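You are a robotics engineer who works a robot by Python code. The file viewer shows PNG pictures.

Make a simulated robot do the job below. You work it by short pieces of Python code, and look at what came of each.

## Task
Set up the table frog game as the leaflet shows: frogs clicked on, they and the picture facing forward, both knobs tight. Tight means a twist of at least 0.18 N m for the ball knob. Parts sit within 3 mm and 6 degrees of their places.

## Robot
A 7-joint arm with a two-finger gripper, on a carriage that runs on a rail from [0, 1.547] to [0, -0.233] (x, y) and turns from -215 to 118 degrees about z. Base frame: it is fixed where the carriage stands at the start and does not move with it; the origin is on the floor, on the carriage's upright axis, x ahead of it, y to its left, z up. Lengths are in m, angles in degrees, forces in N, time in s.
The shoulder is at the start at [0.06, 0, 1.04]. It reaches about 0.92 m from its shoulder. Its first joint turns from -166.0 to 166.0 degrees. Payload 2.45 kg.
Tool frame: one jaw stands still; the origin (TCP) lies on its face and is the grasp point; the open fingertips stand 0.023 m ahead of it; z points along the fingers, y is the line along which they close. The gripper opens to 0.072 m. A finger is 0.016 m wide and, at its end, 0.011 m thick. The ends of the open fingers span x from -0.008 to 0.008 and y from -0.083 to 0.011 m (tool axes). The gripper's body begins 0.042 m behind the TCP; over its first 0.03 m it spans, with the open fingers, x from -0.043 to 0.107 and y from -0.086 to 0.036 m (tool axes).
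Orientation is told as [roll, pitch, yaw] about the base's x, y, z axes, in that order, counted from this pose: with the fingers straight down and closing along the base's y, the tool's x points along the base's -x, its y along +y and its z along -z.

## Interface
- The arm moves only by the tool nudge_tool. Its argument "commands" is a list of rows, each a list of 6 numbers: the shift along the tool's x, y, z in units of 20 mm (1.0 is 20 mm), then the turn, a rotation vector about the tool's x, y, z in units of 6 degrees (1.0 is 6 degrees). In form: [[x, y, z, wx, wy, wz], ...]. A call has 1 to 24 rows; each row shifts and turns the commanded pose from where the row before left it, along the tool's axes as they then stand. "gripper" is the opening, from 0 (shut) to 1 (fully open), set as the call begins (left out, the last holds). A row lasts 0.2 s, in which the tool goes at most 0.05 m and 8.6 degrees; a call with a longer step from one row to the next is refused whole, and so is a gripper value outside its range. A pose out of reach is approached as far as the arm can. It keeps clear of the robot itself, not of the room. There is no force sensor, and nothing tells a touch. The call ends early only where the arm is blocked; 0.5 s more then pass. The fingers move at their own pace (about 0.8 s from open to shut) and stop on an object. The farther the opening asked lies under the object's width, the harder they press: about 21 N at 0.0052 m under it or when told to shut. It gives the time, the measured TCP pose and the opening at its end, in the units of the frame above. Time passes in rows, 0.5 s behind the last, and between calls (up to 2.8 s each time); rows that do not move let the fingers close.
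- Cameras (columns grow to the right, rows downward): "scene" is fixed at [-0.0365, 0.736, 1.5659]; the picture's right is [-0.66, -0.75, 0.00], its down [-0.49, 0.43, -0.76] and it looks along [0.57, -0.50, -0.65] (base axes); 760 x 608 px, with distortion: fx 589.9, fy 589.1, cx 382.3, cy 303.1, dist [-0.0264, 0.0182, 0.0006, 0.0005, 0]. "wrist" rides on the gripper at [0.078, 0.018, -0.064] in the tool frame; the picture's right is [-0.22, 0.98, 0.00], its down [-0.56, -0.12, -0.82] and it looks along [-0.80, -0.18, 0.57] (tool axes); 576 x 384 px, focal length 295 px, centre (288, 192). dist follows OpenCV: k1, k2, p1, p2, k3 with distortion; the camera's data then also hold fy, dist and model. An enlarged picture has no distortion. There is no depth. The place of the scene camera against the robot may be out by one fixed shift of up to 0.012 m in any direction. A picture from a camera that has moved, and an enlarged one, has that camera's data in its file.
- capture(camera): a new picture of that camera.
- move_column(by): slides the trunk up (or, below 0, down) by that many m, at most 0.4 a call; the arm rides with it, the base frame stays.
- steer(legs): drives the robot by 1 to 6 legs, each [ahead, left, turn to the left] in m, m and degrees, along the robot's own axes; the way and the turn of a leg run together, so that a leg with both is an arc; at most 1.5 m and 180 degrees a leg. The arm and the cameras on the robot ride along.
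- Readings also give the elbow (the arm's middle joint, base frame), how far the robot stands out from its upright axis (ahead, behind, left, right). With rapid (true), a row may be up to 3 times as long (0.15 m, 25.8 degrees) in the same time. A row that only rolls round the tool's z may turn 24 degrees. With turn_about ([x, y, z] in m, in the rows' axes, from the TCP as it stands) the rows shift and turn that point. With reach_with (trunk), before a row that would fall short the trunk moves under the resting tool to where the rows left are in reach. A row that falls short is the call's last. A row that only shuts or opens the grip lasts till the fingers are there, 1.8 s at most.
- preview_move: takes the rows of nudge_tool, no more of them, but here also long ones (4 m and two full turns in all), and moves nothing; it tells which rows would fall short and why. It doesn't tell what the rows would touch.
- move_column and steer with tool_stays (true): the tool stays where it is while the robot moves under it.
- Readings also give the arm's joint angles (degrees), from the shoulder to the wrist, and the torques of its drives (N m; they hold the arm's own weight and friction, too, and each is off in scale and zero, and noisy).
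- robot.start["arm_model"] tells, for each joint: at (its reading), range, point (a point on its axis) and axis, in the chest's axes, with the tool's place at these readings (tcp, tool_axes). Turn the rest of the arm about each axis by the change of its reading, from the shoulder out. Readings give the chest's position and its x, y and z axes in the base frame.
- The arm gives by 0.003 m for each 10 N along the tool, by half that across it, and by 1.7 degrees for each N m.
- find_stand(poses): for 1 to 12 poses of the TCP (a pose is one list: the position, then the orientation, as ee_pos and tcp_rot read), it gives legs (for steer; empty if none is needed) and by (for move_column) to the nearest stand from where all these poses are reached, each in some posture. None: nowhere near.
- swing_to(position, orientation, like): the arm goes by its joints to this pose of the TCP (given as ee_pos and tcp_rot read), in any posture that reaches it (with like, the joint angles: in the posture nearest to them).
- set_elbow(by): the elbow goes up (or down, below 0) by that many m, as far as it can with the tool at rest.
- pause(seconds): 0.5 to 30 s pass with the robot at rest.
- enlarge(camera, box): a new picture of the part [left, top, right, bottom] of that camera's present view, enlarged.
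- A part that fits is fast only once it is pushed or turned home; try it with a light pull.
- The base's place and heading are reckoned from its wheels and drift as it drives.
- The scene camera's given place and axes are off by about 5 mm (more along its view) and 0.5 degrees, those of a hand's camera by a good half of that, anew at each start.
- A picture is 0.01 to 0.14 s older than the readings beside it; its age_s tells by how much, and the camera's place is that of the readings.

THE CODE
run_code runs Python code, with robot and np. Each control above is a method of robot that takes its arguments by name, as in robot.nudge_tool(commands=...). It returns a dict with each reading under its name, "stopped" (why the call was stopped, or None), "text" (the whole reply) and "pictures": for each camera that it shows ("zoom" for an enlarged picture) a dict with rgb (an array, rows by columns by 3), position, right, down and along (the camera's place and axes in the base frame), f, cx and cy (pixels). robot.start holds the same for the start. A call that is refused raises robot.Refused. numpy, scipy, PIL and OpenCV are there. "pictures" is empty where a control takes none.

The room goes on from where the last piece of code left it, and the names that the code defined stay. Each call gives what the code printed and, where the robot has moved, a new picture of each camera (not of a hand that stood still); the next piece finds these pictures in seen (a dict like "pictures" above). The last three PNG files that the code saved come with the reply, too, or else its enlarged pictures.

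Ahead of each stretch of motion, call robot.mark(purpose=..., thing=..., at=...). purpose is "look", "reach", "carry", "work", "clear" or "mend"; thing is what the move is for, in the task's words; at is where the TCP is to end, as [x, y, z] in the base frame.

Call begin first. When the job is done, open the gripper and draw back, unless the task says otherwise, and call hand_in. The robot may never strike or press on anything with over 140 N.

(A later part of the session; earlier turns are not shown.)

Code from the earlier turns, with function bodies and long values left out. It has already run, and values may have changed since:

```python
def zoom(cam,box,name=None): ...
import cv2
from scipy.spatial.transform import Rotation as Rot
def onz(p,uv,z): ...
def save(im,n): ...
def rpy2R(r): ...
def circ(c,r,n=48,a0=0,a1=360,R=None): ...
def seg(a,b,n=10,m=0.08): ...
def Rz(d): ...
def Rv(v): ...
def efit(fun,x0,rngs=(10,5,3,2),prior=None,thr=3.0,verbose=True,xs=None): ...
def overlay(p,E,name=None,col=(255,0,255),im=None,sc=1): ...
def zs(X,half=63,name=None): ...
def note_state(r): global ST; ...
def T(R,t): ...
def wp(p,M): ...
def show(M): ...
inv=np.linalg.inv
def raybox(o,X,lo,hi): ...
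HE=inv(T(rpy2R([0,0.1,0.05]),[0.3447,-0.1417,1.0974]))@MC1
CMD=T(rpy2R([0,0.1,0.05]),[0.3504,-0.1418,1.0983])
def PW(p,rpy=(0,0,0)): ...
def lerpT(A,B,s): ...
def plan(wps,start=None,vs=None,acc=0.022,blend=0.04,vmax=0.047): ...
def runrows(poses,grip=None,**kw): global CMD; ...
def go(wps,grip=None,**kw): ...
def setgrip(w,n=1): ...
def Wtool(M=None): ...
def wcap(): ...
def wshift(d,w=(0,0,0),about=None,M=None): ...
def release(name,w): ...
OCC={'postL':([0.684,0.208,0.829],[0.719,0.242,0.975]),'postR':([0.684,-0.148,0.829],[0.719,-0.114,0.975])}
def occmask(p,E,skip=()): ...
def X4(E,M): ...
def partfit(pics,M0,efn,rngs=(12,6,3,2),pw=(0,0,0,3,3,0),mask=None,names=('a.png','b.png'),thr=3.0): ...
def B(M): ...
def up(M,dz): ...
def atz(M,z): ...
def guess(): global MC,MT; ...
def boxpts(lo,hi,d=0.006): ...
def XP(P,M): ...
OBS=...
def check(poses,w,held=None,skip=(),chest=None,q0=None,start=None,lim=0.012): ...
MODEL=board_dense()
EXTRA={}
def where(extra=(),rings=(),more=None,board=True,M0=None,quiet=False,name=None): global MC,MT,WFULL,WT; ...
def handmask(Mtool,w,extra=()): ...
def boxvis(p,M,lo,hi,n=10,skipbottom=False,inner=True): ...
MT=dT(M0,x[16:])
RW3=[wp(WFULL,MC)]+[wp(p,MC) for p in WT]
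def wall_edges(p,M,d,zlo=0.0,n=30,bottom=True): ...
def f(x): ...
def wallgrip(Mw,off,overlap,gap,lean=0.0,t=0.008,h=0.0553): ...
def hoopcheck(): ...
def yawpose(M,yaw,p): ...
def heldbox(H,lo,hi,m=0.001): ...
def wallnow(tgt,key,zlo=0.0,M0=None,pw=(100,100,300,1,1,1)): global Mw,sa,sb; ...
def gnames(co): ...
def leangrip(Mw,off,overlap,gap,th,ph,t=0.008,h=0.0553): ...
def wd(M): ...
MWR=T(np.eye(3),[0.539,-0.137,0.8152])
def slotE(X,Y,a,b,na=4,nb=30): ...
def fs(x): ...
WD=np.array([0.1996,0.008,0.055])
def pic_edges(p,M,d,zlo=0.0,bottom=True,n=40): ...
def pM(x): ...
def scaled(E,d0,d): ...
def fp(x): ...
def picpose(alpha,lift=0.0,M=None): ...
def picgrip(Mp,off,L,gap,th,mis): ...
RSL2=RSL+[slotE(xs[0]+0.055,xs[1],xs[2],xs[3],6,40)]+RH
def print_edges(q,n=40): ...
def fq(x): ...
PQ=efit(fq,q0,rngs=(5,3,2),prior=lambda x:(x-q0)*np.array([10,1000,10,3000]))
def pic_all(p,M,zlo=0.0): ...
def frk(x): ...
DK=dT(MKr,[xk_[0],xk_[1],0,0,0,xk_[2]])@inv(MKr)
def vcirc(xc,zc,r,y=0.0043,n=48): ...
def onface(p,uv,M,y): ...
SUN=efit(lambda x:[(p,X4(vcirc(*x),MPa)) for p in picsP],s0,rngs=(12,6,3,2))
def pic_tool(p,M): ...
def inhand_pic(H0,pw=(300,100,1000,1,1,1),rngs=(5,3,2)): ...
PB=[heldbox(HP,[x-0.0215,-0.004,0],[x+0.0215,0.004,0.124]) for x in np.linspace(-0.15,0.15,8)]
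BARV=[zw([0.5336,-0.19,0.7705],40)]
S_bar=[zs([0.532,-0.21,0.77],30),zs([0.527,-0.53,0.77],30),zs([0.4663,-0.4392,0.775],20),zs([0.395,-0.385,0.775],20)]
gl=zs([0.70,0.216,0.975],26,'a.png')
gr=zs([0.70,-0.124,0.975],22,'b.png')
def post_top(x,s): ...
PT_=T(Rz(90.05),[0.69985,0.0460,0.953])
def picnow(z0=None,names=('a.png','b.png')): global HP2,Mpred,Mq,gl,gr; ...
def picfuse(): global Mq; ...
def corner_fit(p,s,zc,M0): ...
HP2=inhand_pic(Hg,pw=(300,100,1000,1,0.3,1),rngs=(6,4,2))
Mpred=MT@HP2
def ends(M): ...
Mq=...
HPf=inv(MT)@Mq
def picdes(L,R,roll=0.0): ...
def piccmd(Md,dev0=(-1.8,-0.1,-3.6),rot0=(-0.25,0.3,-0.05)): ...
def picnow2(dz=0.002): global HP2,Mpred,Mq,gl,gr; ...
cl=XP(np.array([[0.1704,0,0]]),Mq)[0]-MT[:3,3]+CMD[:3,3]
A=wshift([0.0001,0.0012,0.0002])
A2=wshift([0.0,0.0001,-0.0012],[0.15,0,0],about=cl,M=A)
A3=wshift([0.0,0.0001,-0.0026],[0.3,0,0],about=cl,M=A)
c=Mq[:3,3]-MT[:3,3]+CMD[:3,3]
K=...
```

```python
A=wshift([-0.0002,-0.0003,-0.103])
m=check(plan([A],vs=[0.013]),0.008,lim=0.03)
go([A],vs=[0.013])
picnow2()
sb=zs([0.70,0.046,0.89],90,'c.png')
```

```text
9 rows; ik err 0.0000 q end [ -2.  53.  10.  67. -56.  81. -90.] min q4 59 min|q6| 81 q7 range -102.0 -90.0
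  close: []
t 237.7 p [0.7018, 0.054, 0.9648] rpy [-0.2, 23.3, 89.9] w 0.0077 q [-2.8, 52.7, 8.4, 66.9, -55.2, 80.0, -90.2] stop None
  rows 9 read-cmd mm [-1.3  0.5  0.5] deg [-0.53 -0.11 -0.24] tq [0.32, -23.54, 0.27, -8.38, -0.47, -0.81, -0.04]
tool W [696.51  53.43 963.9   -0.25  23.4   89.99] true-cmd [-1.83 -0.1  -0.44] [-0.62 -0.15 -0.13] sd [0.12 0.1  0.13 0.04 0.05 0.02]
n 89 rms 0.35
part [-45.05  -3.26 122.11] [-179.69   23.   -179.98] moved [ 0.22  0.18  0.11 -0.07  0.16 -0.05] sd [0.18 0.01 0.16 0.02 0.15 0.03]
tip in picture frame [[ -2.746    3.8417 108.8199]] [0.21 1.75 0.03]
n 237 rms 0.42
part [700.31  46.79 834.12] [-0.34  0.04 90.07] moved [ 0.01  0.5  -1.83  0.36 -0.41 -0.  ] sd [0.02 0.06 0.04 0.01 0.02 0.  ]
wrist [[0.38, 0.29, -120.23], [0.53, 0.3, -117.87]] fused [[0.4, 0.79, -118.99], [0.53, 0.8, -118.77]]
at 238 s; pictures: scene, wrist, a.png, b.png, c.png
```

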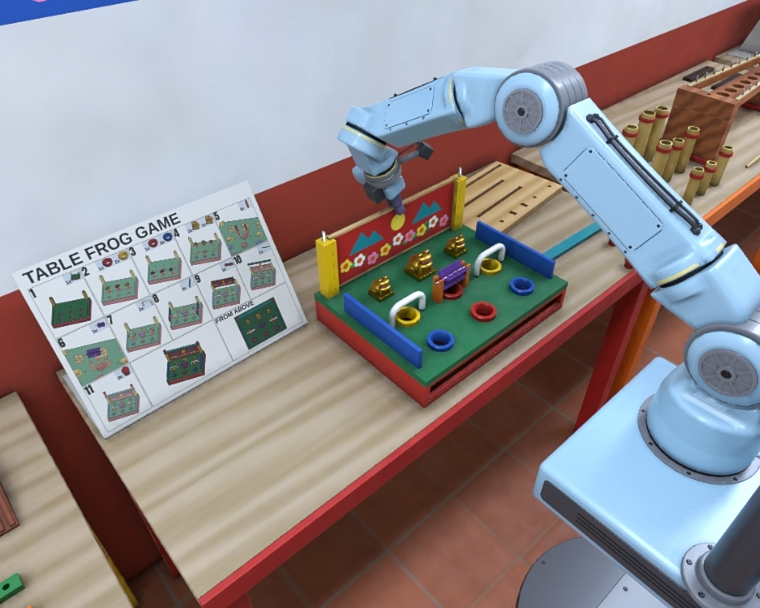

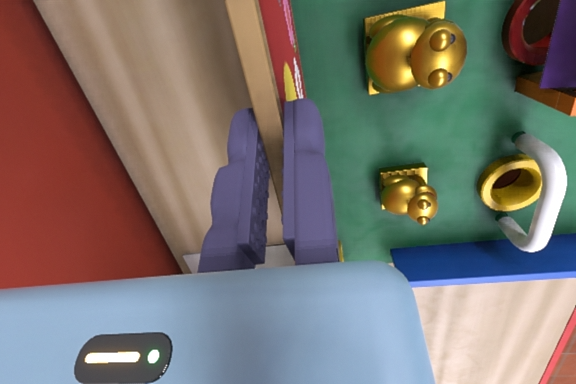

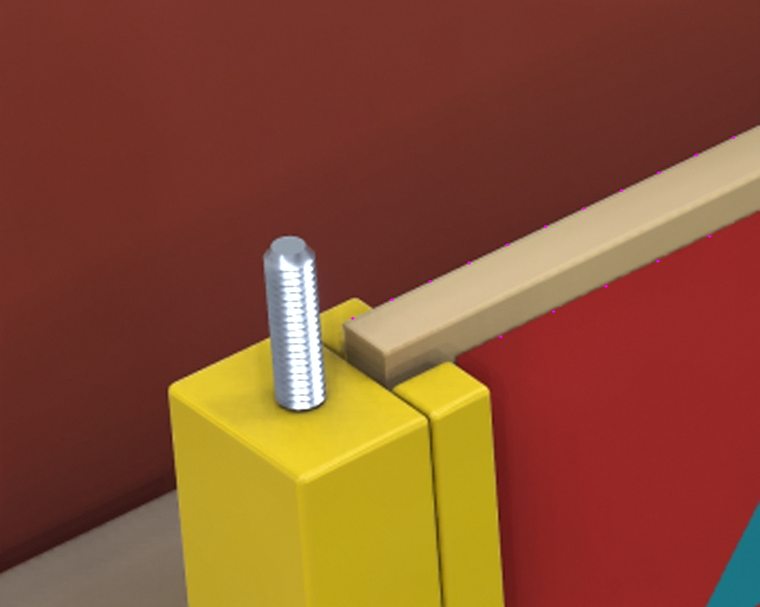

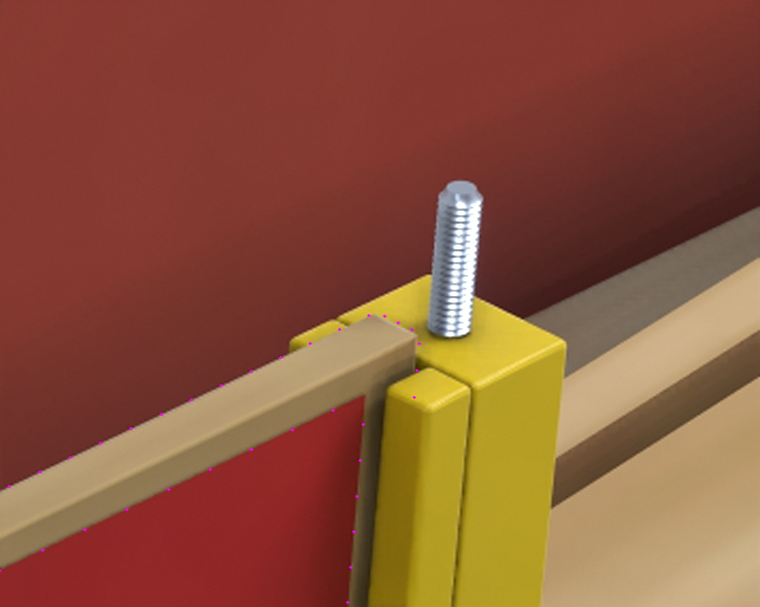

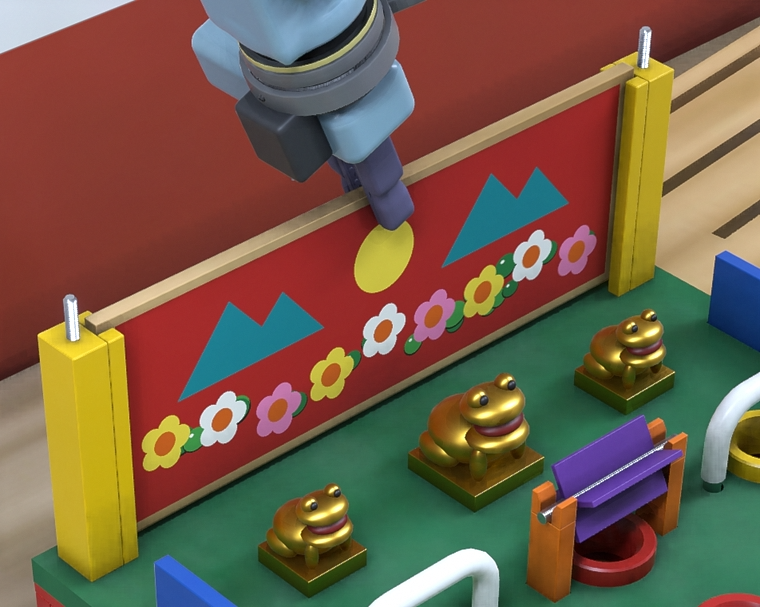

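```python
runrows([wshift([0,-0.0002,-0.004]),wshift([0,-0.0003,-0.0068])])
gl=zs([0.70,0.214,0.962],20,'a.png');gr=zs([0.70,-0.121,0.962],17,'b.png')
ims=[cv2.resize(p['rgb'],(570,456)) for p in S_bar]
save(np.vstack([np.hstack(ims[:2]),np.hstack(ims[2:])]),'c.png')
```

```text
t 238.3 p [0.7023, 0.0532, 0.9604] rpy [-0.3, 23.2, 89.8] w 0.0077 q [-2.8, 53.0, 8.4, 67.3, -55.1, 79.2, -89.6] stop None
  rows 2 read-cmd mm [-0.8 -0.   2.9] deg [-0.43 -0.2  -0.31] tq [-0.92, -20.75, 0.84, -6.6, -0.05, -0.38, 0.03]
at 238 s; pictures: scene, wrist, a.png, b.png, c.png
```

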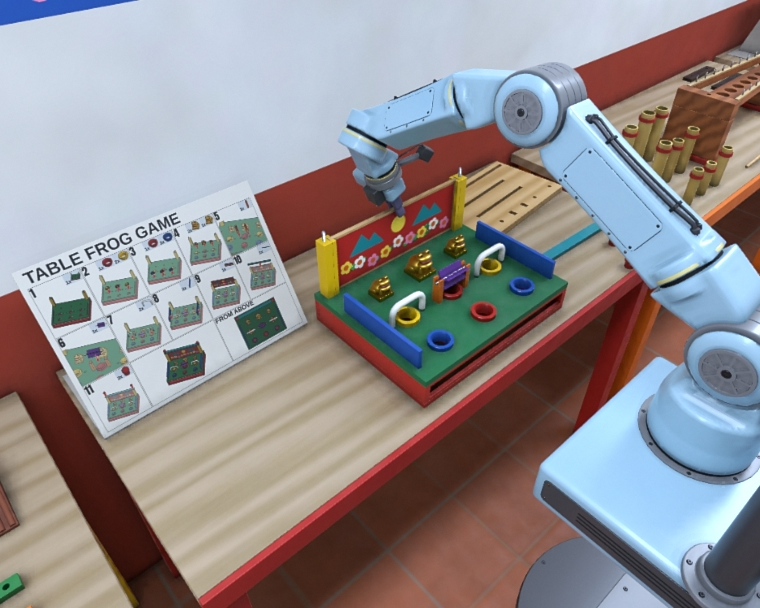

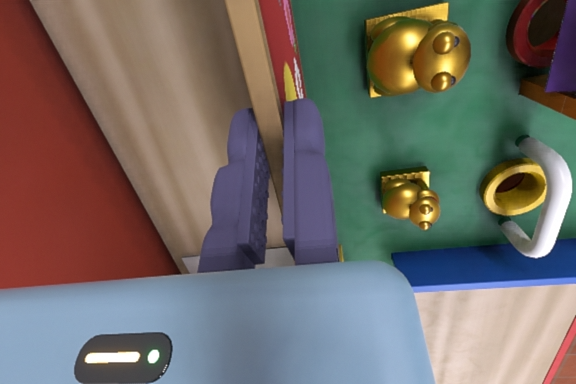

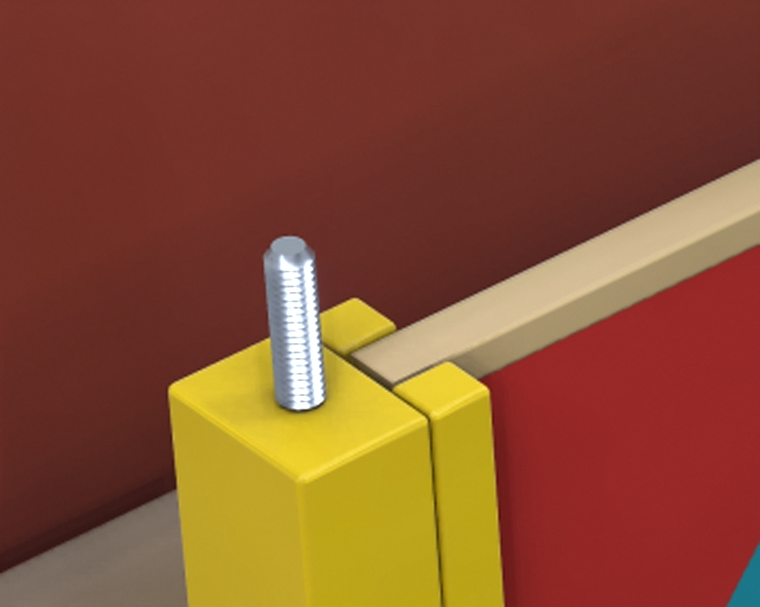

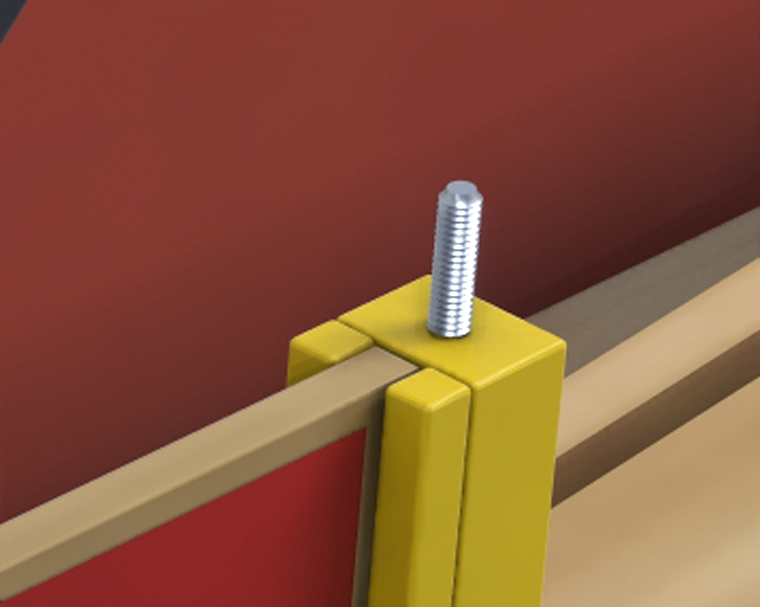

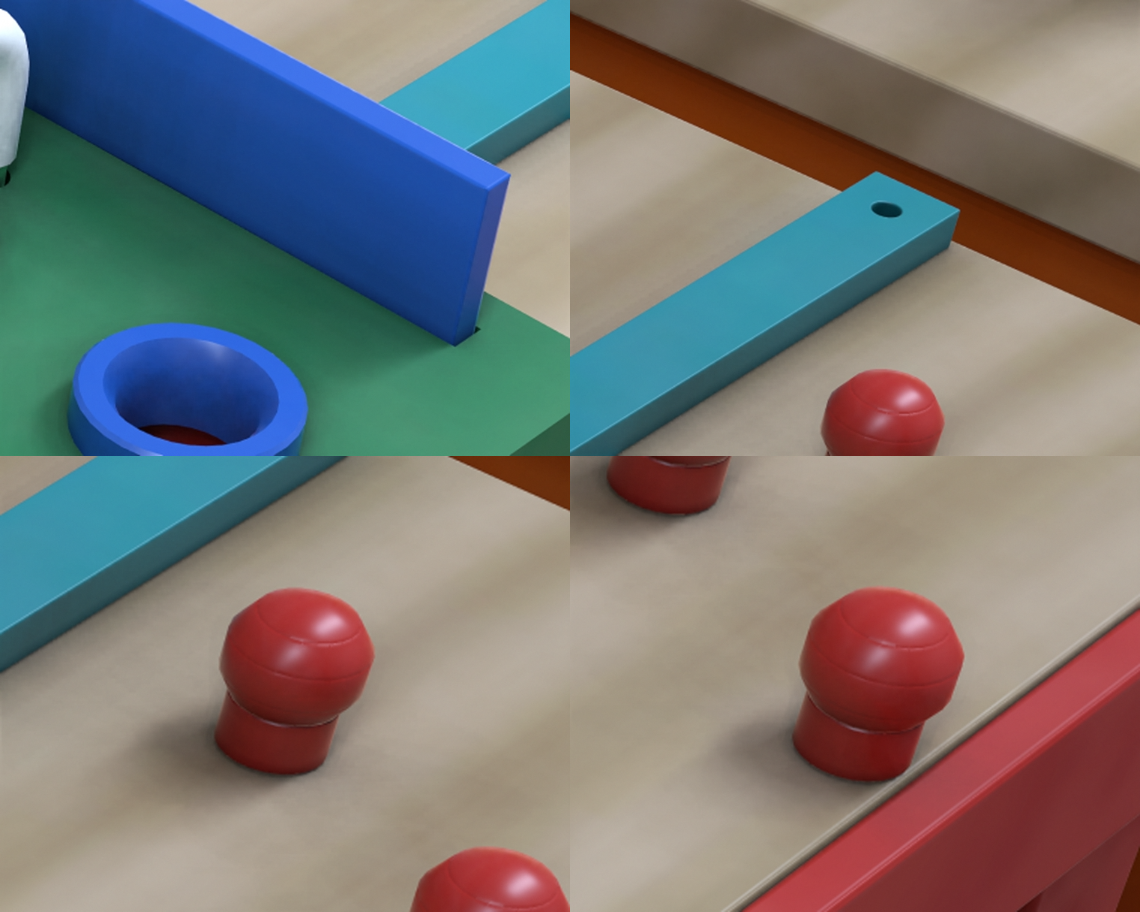

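```python
def bar_edges(p,M,d,n=40):
    L,w,h,a,r=d
    E=boxvis(p,M,[-L/2,-w/2,0],[L/2,w/2,h],n=n,skipbottom=False)
    return np.vstack([E]+[circ([s*a,0,h],r,24,0,360) for s in(1,-1)])
def bM(x): return T(Rz(x[2]),[x[0],x[1],x[3]])
save(BARV[0]['rgb'],'a.png')
pb=S_bar[1]
for nm,uv in(('hole',(886,210)),('corner back',(876,171)),('corner front',(959,210)),('front edge',(570,429))): print(nm,(onz(pb,((uv[0]-570)/0.75,uv[1]/0.75),0.7705)*1000).round(1))
print('front bottom corner',(onz(pb,((948-570)/0.75,247/0.75),0.7605)*1000).round(1))
```

```text
hole [ 527.2 -543.9  770.5]
corner back [ 539.7 -559.3  770.5]
corner front [ 514.2 -558.3  770.5]
front edge [ 523.7 -392.7  770.5]
front bottom corner [ 513.  -555.8  760.5]
at 238 s; pictures: a.png
```

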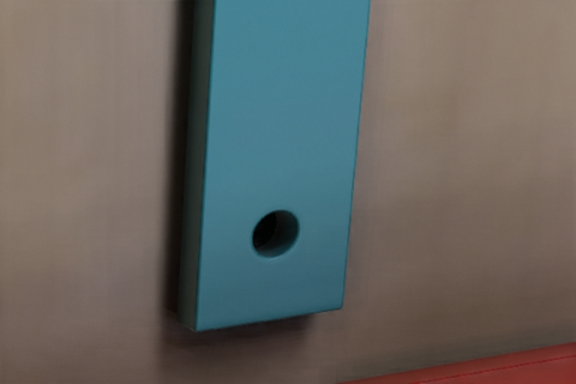

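```python
S_b2=zs([0.53,-0.27,0.77],25)
picsBar=[BARV[0],S_bar[1],S_bar[2],S_bar[0],RW3[0],RW3[3],RW3[6]]
for uv in((275,233),(196,330),(342,309)): print((onz(BARV[0],uv,0.772)*1000).round(1))
print((onz(pb,((886-570)/0.75,210/0.75),0.772)*1000).round(1))
xb0=np.array([0.5297,-0.362,89.0,0.760,0.390,0.026,0.012,0.1805,0.0036])
def tealmask(p,uv,E):
    im=p['rgb'].astype(float);H,Wd=im.shape[:2];ok=np.zeros(len(uv),bool)
    for i,(u,v) in enumerate(uv):
        u=int(round(u));v=int(round(v))
        if 6<=u<Wd-6 and 6<=v<H-6:
            q=im[v-6:v+7,u-6:u+7].reshape(-1,3);ok[i]=((q[:,2]>1.3*q[:,0]+3)&(q[:,1]>1.25*q[:,0])&(q[:,2]<1.4*q[:,1])).mean()>0.15
    return ok
Eb=[bar_edges(p,bM(xb0),xb0[4:],n=100) for p in picsBar]
def barE(E,x):
    n=len(E)-48;A_=scaled(E[:n],xb0[4:7],x[4:7]);return np.vstack([A_]+[circ([s*x[7],0,x[6]],x[8],24,0,360) for s in(1,-1)])
def fb(x): return [(p,X4(barE(E,x),bM(x)),tealmask) for p,E in zip(picsBar,Eb)]
xb=efit(fb,xb0,rngs=(14,8,5,3,2),prior=lambda x:(x-xb0)*np.array([50,50,0.5,300,50,50,50,300,50]));print(xb.round(4),efit.sd.round(4))
o=fb(xb);overlay(o[0][0],o[0][1],'a.png');overlay(o[1][0],o[1][1],'b.png');overlay(o[6][0],o[6][1],'c.png')
```

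```text
[ 535.5 -183.8  772. ]
[ 548.5 -169.5  772. ]
[ 523.1 -168.5  772. ]
[ 526.1 -541.4  772. ]
n 632 rms 0.39
[ 0.5311 -0.3638 88.7145  0.7588  0.3905  0.0257  0.0118  0.1804  0.0039] [0.     0.     0.0045 0.     0.0001 0.     0.     0.     0.    ]
at 238 s; pictures: a.png, b.png, c.png
```

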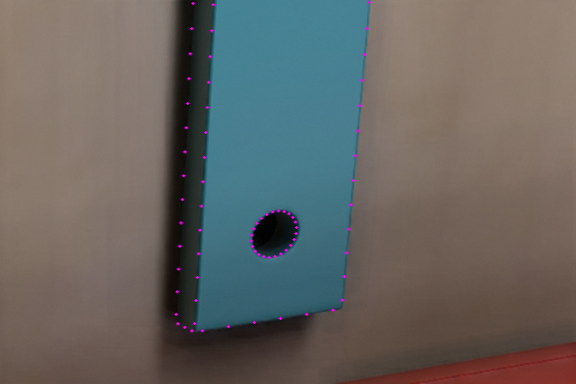

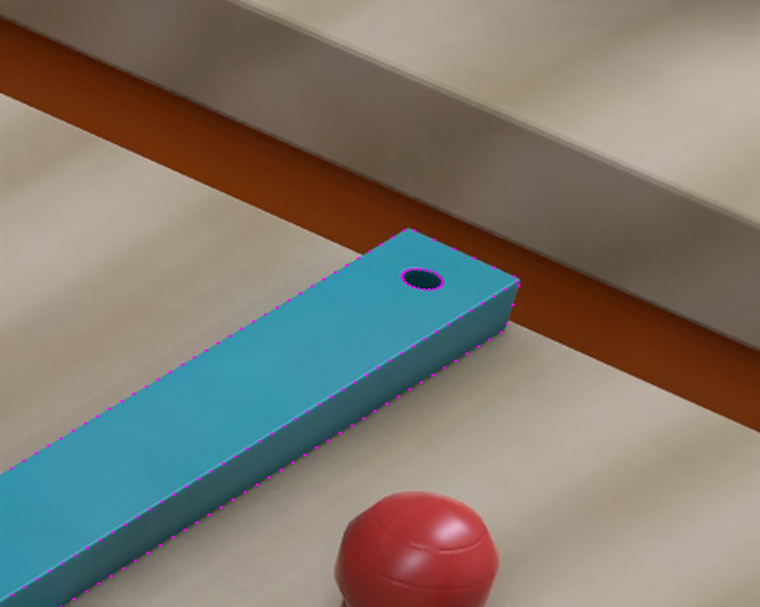

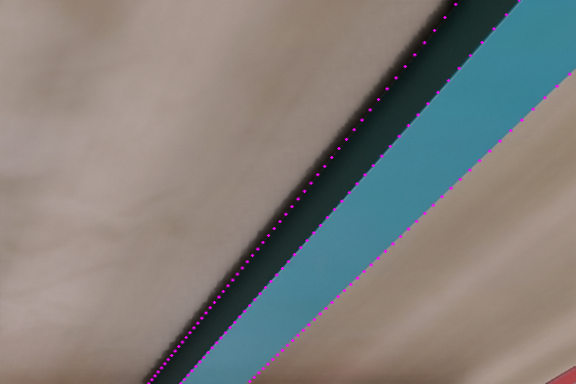

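```python
release('picture',0.042)
OBS['picture']=(np.eye(4),np.array([0.696,-0.125,0.829]),np.array([0.704,0.217,0.953]))
OCC['picture']=(np.array([0.695,-0.125,0.829]),np.array([0.705,0.217,0.953]))
BD=np.array([0.3905,0.0258,0.0119,0.1804,0.0038]);MBar=bM(xb)
OBS['bar']=(MBar,np.array([-0.195,-0.013,0]),np.array([0.195,0.013,0.012]))
def bargrip(Mb,gap,tipz):
    R=Mb[:3,:3]@rpy2R([0,0,0]);return PW(XP(np.array([[0,BD[1]/2+gap,tipz+0.023]]),Mb)[0],R)
G=bargrip(MBar,0.006,0.008);print(show(G))
A=wshift([-0.003,0,0.004]);A2=wshift([-0.004,0.005,0.05])
m1=T(lerpT(A2,G,0.7)[:3,:3],[0.54,-0.25,0.99])
P=plan([A,A2,m1,atz(G,0.87),G],vs=[0.008,0.03,None,None,0.025],blend=[0.003,0.025,0.12,0.04])
m=check(P,0.042,lim=0.03)
```

```text
t 239.1 p [0.7006, 0.0519, 0.957] rpy [-0.2, 23.2, 90.0] w 0.0417 q [-2.8, 53.2, 8.4, 67.5, -55.1, 78.9, -89.3] stop None
  rows 1 read-cmd mm [-2.5 -1.3 -0.5] deg [-0.43 -0.11 -0.14] tq [-0.53, -23.41, 0.59, -7.18, -0.26, -0.26, 0.01]
[ 517.05 -363.33  789.81    0.      0.     88.71]
18 rows; ik err 0.0000 q end [  48.   63.   11.   78.  -27.   48. -133.] min q4 66 min|q6| 48 q7 range -135.0 -90.0
  close: [(('fix', 'picture'), np.float64(-1.4), 0), (('fix', 'bar'), np.float64(5.9), 17), (('fix', 'table'), np.float64(6.8), 17), (('mov', 'table'), np.float64(6.8), 17), (('mov', 'bar'), np.float64(10.1), 17), (('mov', 'picture'), np.float64(24.4), 5)]
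at 239 s; pictures: scene, wrist
```

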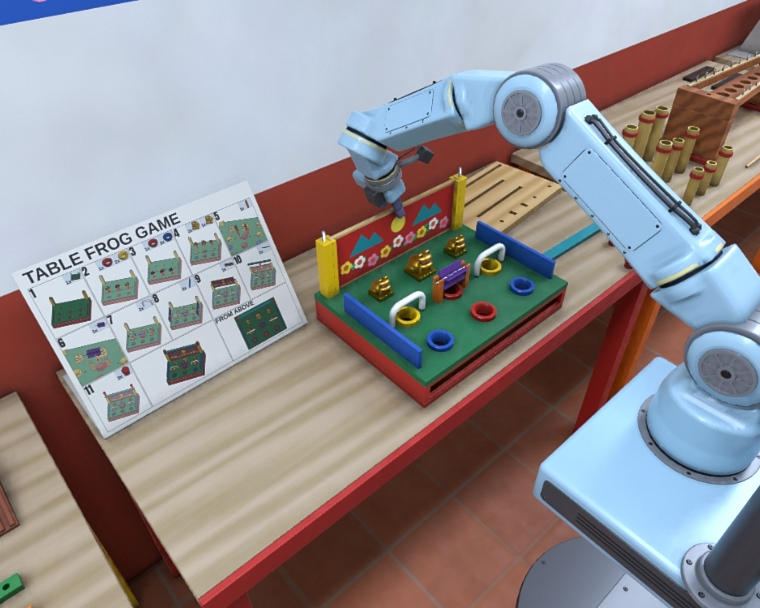

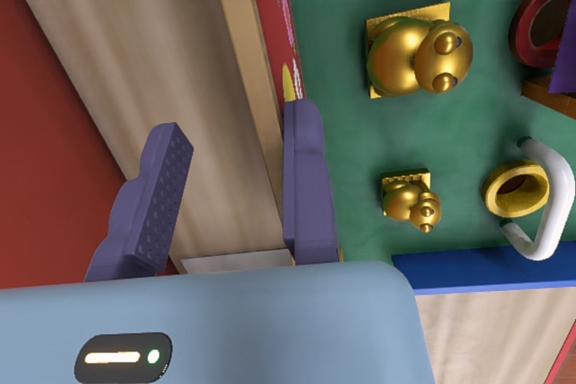

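```python
G=bargrip(MBar,0.005,0.016)
P=plan([A,A2,m1,atz(G,0.87),G],vs=[0.008,0.03,None,None,0.025],blend=[0.003,0.025,0.12,0.04])
robot.mark(purpose='reach',thing='top bar',at=list(bargrip(MBar,0,0.002)[:3,3]))
runrows(P)
q_=wp(wcap(),guess()@HE)
Ebar=X4(bar_edges(q_,MBar,BD,n=100),MBar)
EXTRA['wallR']=lambda p:X4(wall_edges(p,MWR,WD,zlo=0.015,bottom=False),MWR)
RK_now=X4(np.vstack(RSL2),DK)
where(board=False,more=np.vstack([Ebar,RK_now,MODEL['eR']]),name='c.png')
sb=zs([0.531,-0.40,0.78],50,'b.png')
```

```text
t 243.0 p [0.5159, -0.3658, 0.8003] rpy [0.0, 0.2, 88.5] w 0.0417 q [51.7, 62.7, 17.3, 77.9, -36.3, 49.7, -127.8] stop None
  rows 17 read-cmd mm [-2.1 -2.4  2.5] deg [-0.2   0.   -0.21] tq [-0.23, -23.76, 2.39, -5.73, 0.18, -0.23, -0.05]
n 88 rms 0.33
tool W [ 510.07 -365.41  799.44    0.27    0.68   88.43] true-cmd [-3.18 -2.06  1.63] [-0.67  0.28 -0.29] sd [0.02 0.1  0.05 0.02 0.01 0.01]
at 243 s; pictures: scene, wrist, c.png, b.png
```

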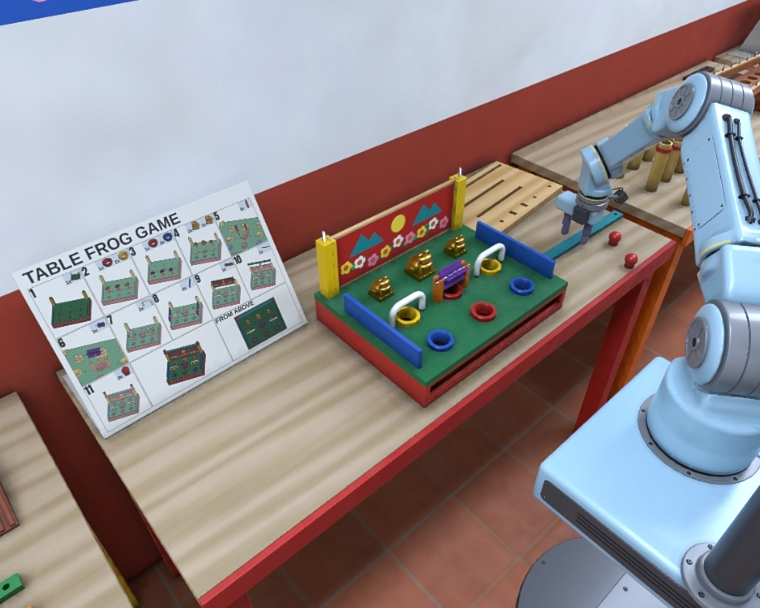

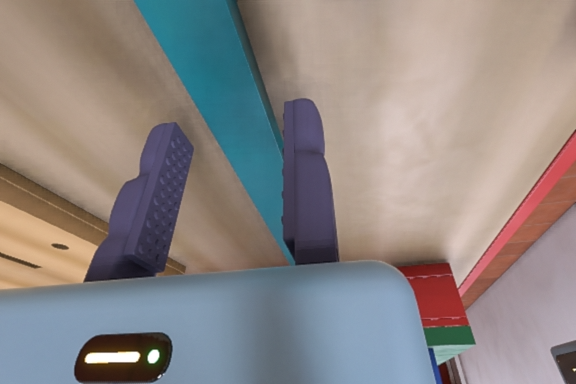

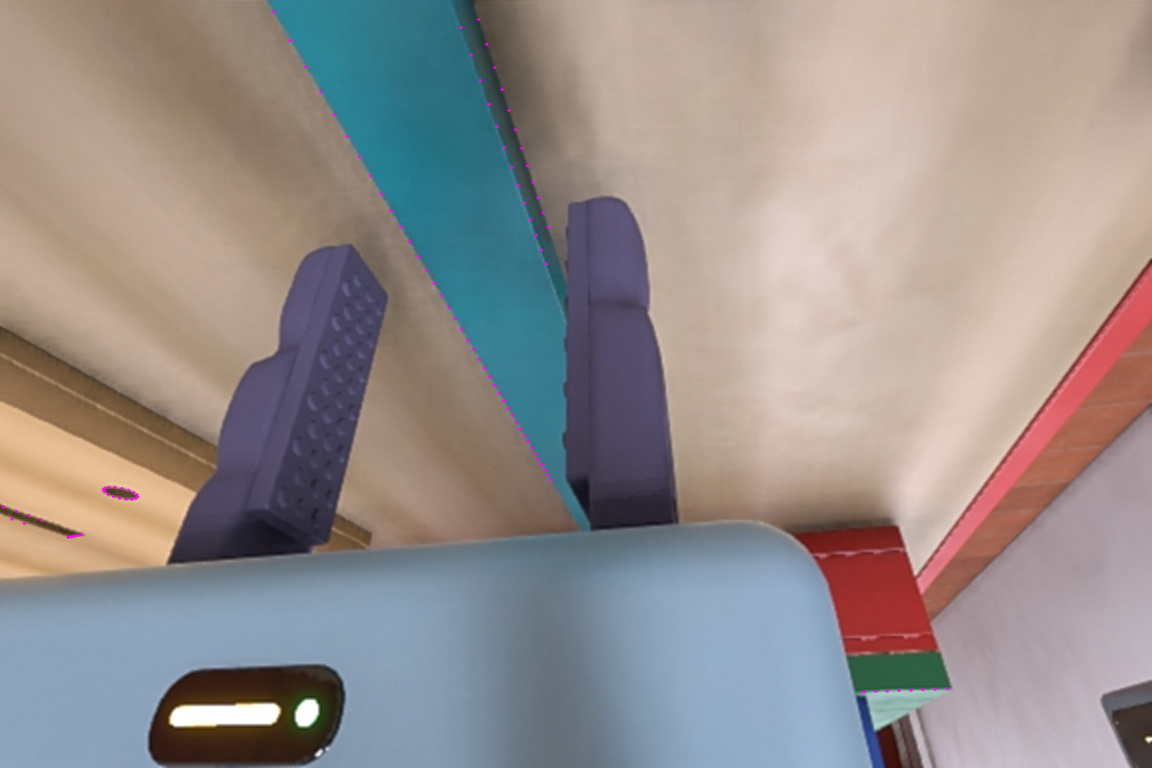

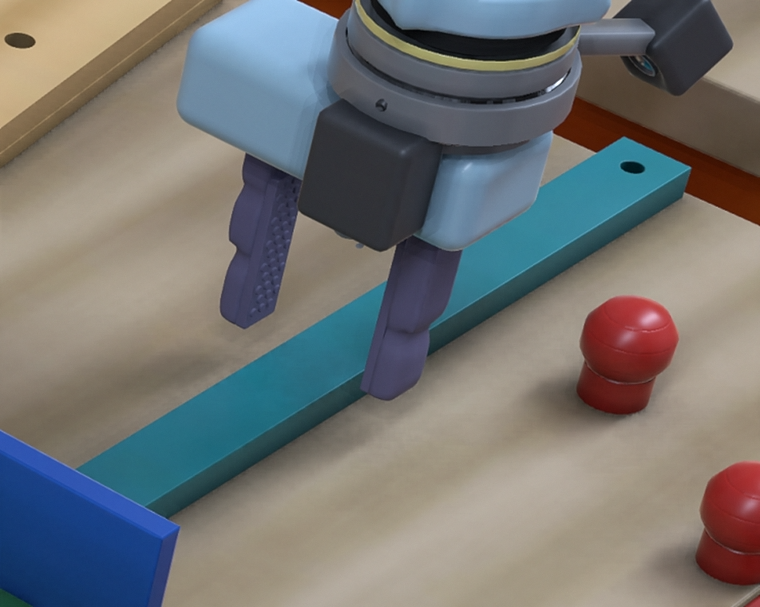

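```python
G=bargrip(MBar,0.0005,0.0028)
dev=MT[:3,3]-Wtool()[:3,3];G[:3,3]-=dev*np.array([0.85,0.85,0.85])
G=wshift([0,0,0],[0.5,-0.2,0.28],M=G)
mid=lerpT(CMD,G,0.7);mid[:2,3]=CMD[:2,3]+0.55*(G[:2,3]-CMD[:2,3])
go([mid,G],vs=[0.008,0.004],blend=0.003)
where(board=False,more=np.vstack([Ebar,RK_now,MODEL['eR']]))
print('tip in bar frame',XP(MT[:3,3][None]+MT[:3,2]*0.023,inv(MBar))*1000)
```

```text
t 244.1 p [0.5226, -0.3635, 0.7846] rpy [-0.4, -0.1, 88.9] w 0.0417 q [51.1, 64.8, 17.5, 76.1, -36.3, 49.4, -128.0] stop None
  rows 4 read-cmd mm [-2.6 -1.8  1.4] deg [-0.41 -0.2  -0.1 ] tq [-0.47, -23.83, 2.43, -5.44, 0.15, -0.19, -0.06]
n 66 rms 0.30
tool W [ 517.95 -370.65  783.63   -0.1     0.03   89.02] true-cmd [-2.5  -8.95  0.41] [-0.53  0.1   0.02] sd [0.12 4.47 0.05 0.07 0.07 0.04]
tip in bar frame [[-7.2001 12.9965  1.8209]]
at 244 s; pictures: scene, wrist, 1420_zoom.png, 1421_zoom.png, 1422_zoom.png
```

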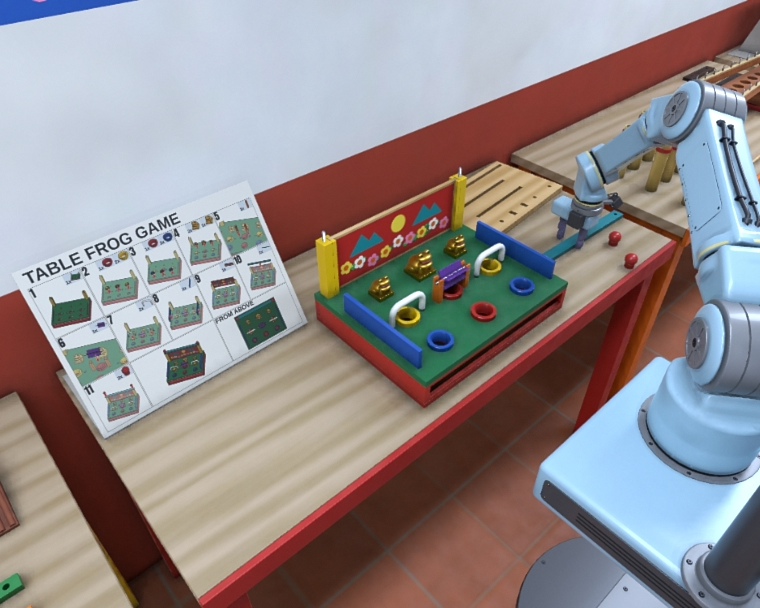

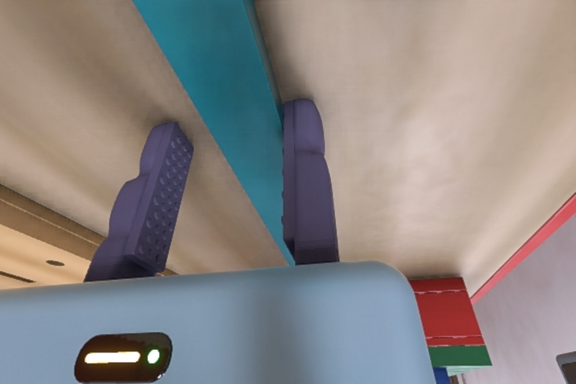

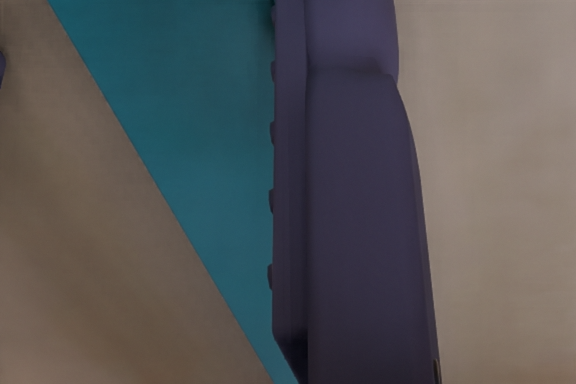

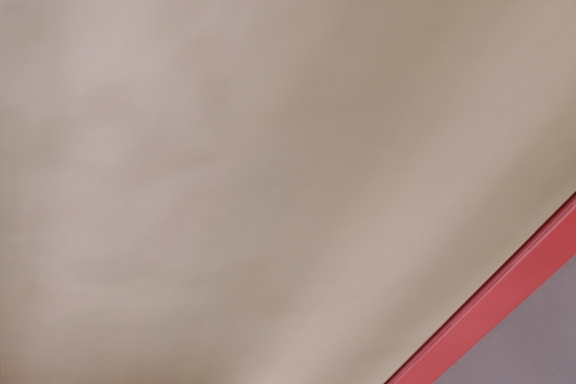

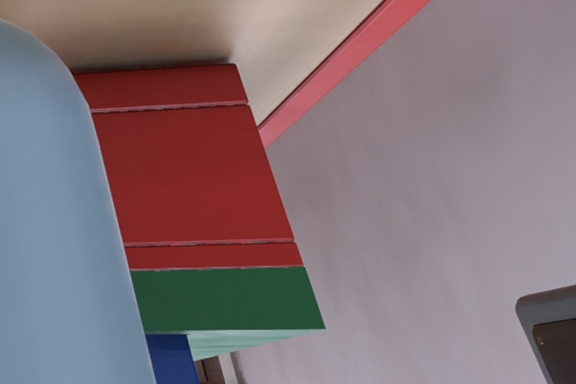

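```python
setgrip(0.0)
MT[:3,3]=[0.51795,-0.3633,0.7836];MC=MT@HE
HBr=inv(MT)@MBar
def bar_tool(p,M):
    L,w,h=BD[:3];return np.vstack([seg([-0.08,-w/2+0.0002,h-0.0002],[0.15,-w/2+0.0002,h-0.0002],120),seg([-0.08,w/2-0.0002,h-0.0002],[0.15,w/2-0.0002,h-0.0002],120),seg([-0.08,w/2-0.0002,0.0002],[0.15,w/2-0.0002,0.0002],120)])
def inhand_bar(H0,rngs=(8,5,3,2),pw=(3000,100,300,1,1,1),name='c.png'):
    ps=[wp(p,HE) for p in(zoom('wrist',[130,0,310,120]),zoom('wrist',[190,120,370,240]))]
    H=partfit(ps,H0,bar_tool,rngs=rngs,pw=pw,mask=handmask(np.eye(4),ST['grip_width']),names=(None,None))
    save(np.vstack([overlay(p,X4(bar_tool(None,None),H)) for p in ps]),name)
    print('tip in bar frame',XP(np.array([[0,0,0.023]]),inv(H))*1000,np.degrees(Rot.from_matrix(H[:3,:3]@rpy2R([0,0,0])).as_rotvec()).round(2));return H
HBr=inhand_bar(HBr)
BPTS=boxpts([-0.195,-0.013,0],[0.195,0.013,0.012],0.008)
BT=T(Rz(90.03),[0.7001,0.04585,0.953])
OBS.pop('bar')
Gt=B(up(BT,0.030)@inv(HBr));print(show(Gt),np.array(ST['chest position']))
P=plan([up(CMD,0.02),atz(CMD,0.93),T(lerpT(CMD,Gt,0.5)[:3,:3],[0.57,-0.27,1.04]),atz(Gt,1.05),Gt],vs=[0.015,0.04,None,None,0.02],blend=[0.005,0.06,0.08,0.03],acc=0.018)
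m=check(P,0.026,held=XP(BPTS,HBr),lim=0.03)
```

```text
t 244.9 p [0.5224, -0.3635, 0.7845] rpy [-0.4, -0.1, 88.9] w 0.0253 q [51.1, 64.8, 17.5, 76.1, -36.3, 49.3, -128.0] stop None
  rows 1 read-cmd mm [-2.8 -1.8  1.3] deg [-0.41 -0.2  -0.1 ] tq [-0.7, -23.71, 2.62, -5.71, 0.13, -0.11, -0.09]
n 112 rms 0.17
part [  0.22 -12.61  23.99] [ 178.58   -0.32 -179.51] moved [-0.    0.55 -0.82  1.52  0.36  0.18] sd [0.1  0.02 0.04 0.05 0.08 0.04]
tip in bar frame [[ 0.1028 12.5781  1.3054]] [1.42 0.33 0.49]
[ 692.89   45.82 1007.3     1.42   -0.34   90.51] [-0.0006  0.048   1.0405]
19 rows; ik err 0.0000 q end [   5.   48.   10.   66.  -31.   80. -109.] min q4 64 min|q6| 50 q7 range -139.0 -109.0
  close: [(('held', 'table'), np.float64(1.2), 0), (('fix', 'table'), np.float64(3.0), 0), (('mov', 'table'), np.float64(3.2), 0), (('held', 'studL'), np.float64(9.0), 18), (('held', 'studR'), np.float64(9.0), 18), (('held', 'board'), np.float64(13.7), 0), (('held', 'wallR'), np.float64(23.8), 4), (('held', 'leaflet'), np.float64(25.1), 18), (('held', 'postL'), np.float64(30.0), 18), (('held', 'postR'), np.float64(30.0), 18), (('held', 'picture'), np.float64(30.0), 18)]
at 245 s; pictures: scene, wrist, c.png
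```

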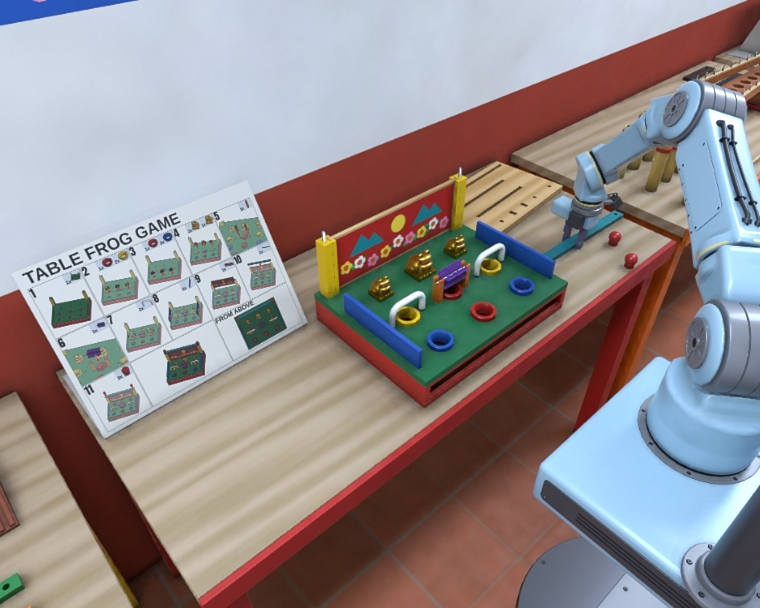

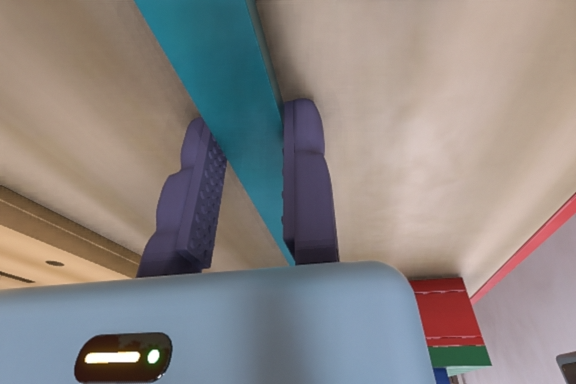

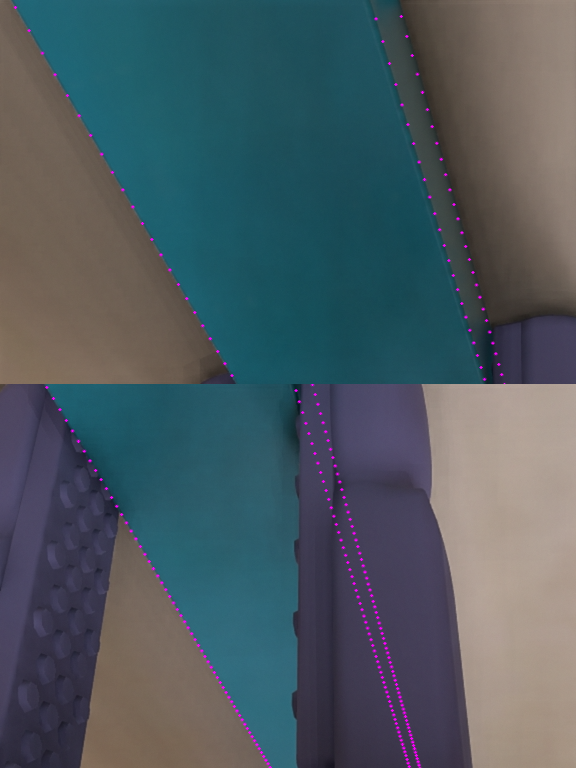

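```python
HBr=T(Rv([0.1,0.1,0.1])@rpy2R([0,0,0]).T,[0.0002,-0.0126,0.0243])
Gt=B(up(BT,0.030)@inv(HBr));Gt[:3,3]+=[0.0015,0,0.001];Gt=wshift([0,0,0],[0.4,-0.1,0.05],M=Gt);print(show(Gt))
P=plan([up(CMD,0.02),atz(CMD,0.93),T(lerpT(CMD,Gt,0.5)[:3,:3],[0.57,-0.27,1.04]),atz(Gt,1.05),Gt],vs=[0.015,0.04,None,None,0.02],blend=[0.005,0.06,0.08,0.03],acc=0.018)
robot.mark(purpose='carry',thing='top bar',at=list(Gt[:3,3]-[0,0,0.03]))
runrows(P)
BB=[heldbox(HBr,[-0.196,-0.013,0],[0.196,0.013,0.012])]
MPic=T(Rz(90.05),[0.69985,0.046,0.829])
EXTRA['picture']=lambda p:X4(np.vstack([print_edges(PQ),vcirc(*SUN)]),MPic)
where(extra=BB,name='c.png')
gl=zs([0.70,0.222,0.98],24,'a.png');gr=zs([0.70,-0.130,0.98],20,'b.png')
```

```text
[ 693.84   45.98 1008.32   -0.     -0.5    90.18]
t 249.2 p [0.693, 0.045, 1.0084] rpy [0.0, -0.5, 90.0] w 0.0253 q [10.7, 48.4, 21.0, 67.8, -38.9, 78.7, -102.1] stop None
  rows 19 read-cmd mm [-0.8 -1.   0.1] deg [ 0.    0.   -0.18] tq [-0.4, -22.89, 2.42, -7.43, 0.06, -0.25, -0.16]
n 352 rms 0.42
tool W [ 687.37   46.05 1005.4     0.13   -0.37   90.11] true-cmd [-1.68  0.07 -2.92] [-0.13  0.13 -0.07] sd [0.04 0.06 0.08 0.02 0.02 0.01]
at 249 s; pictures: scene, wrist, c.png, a.png, b.png
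```

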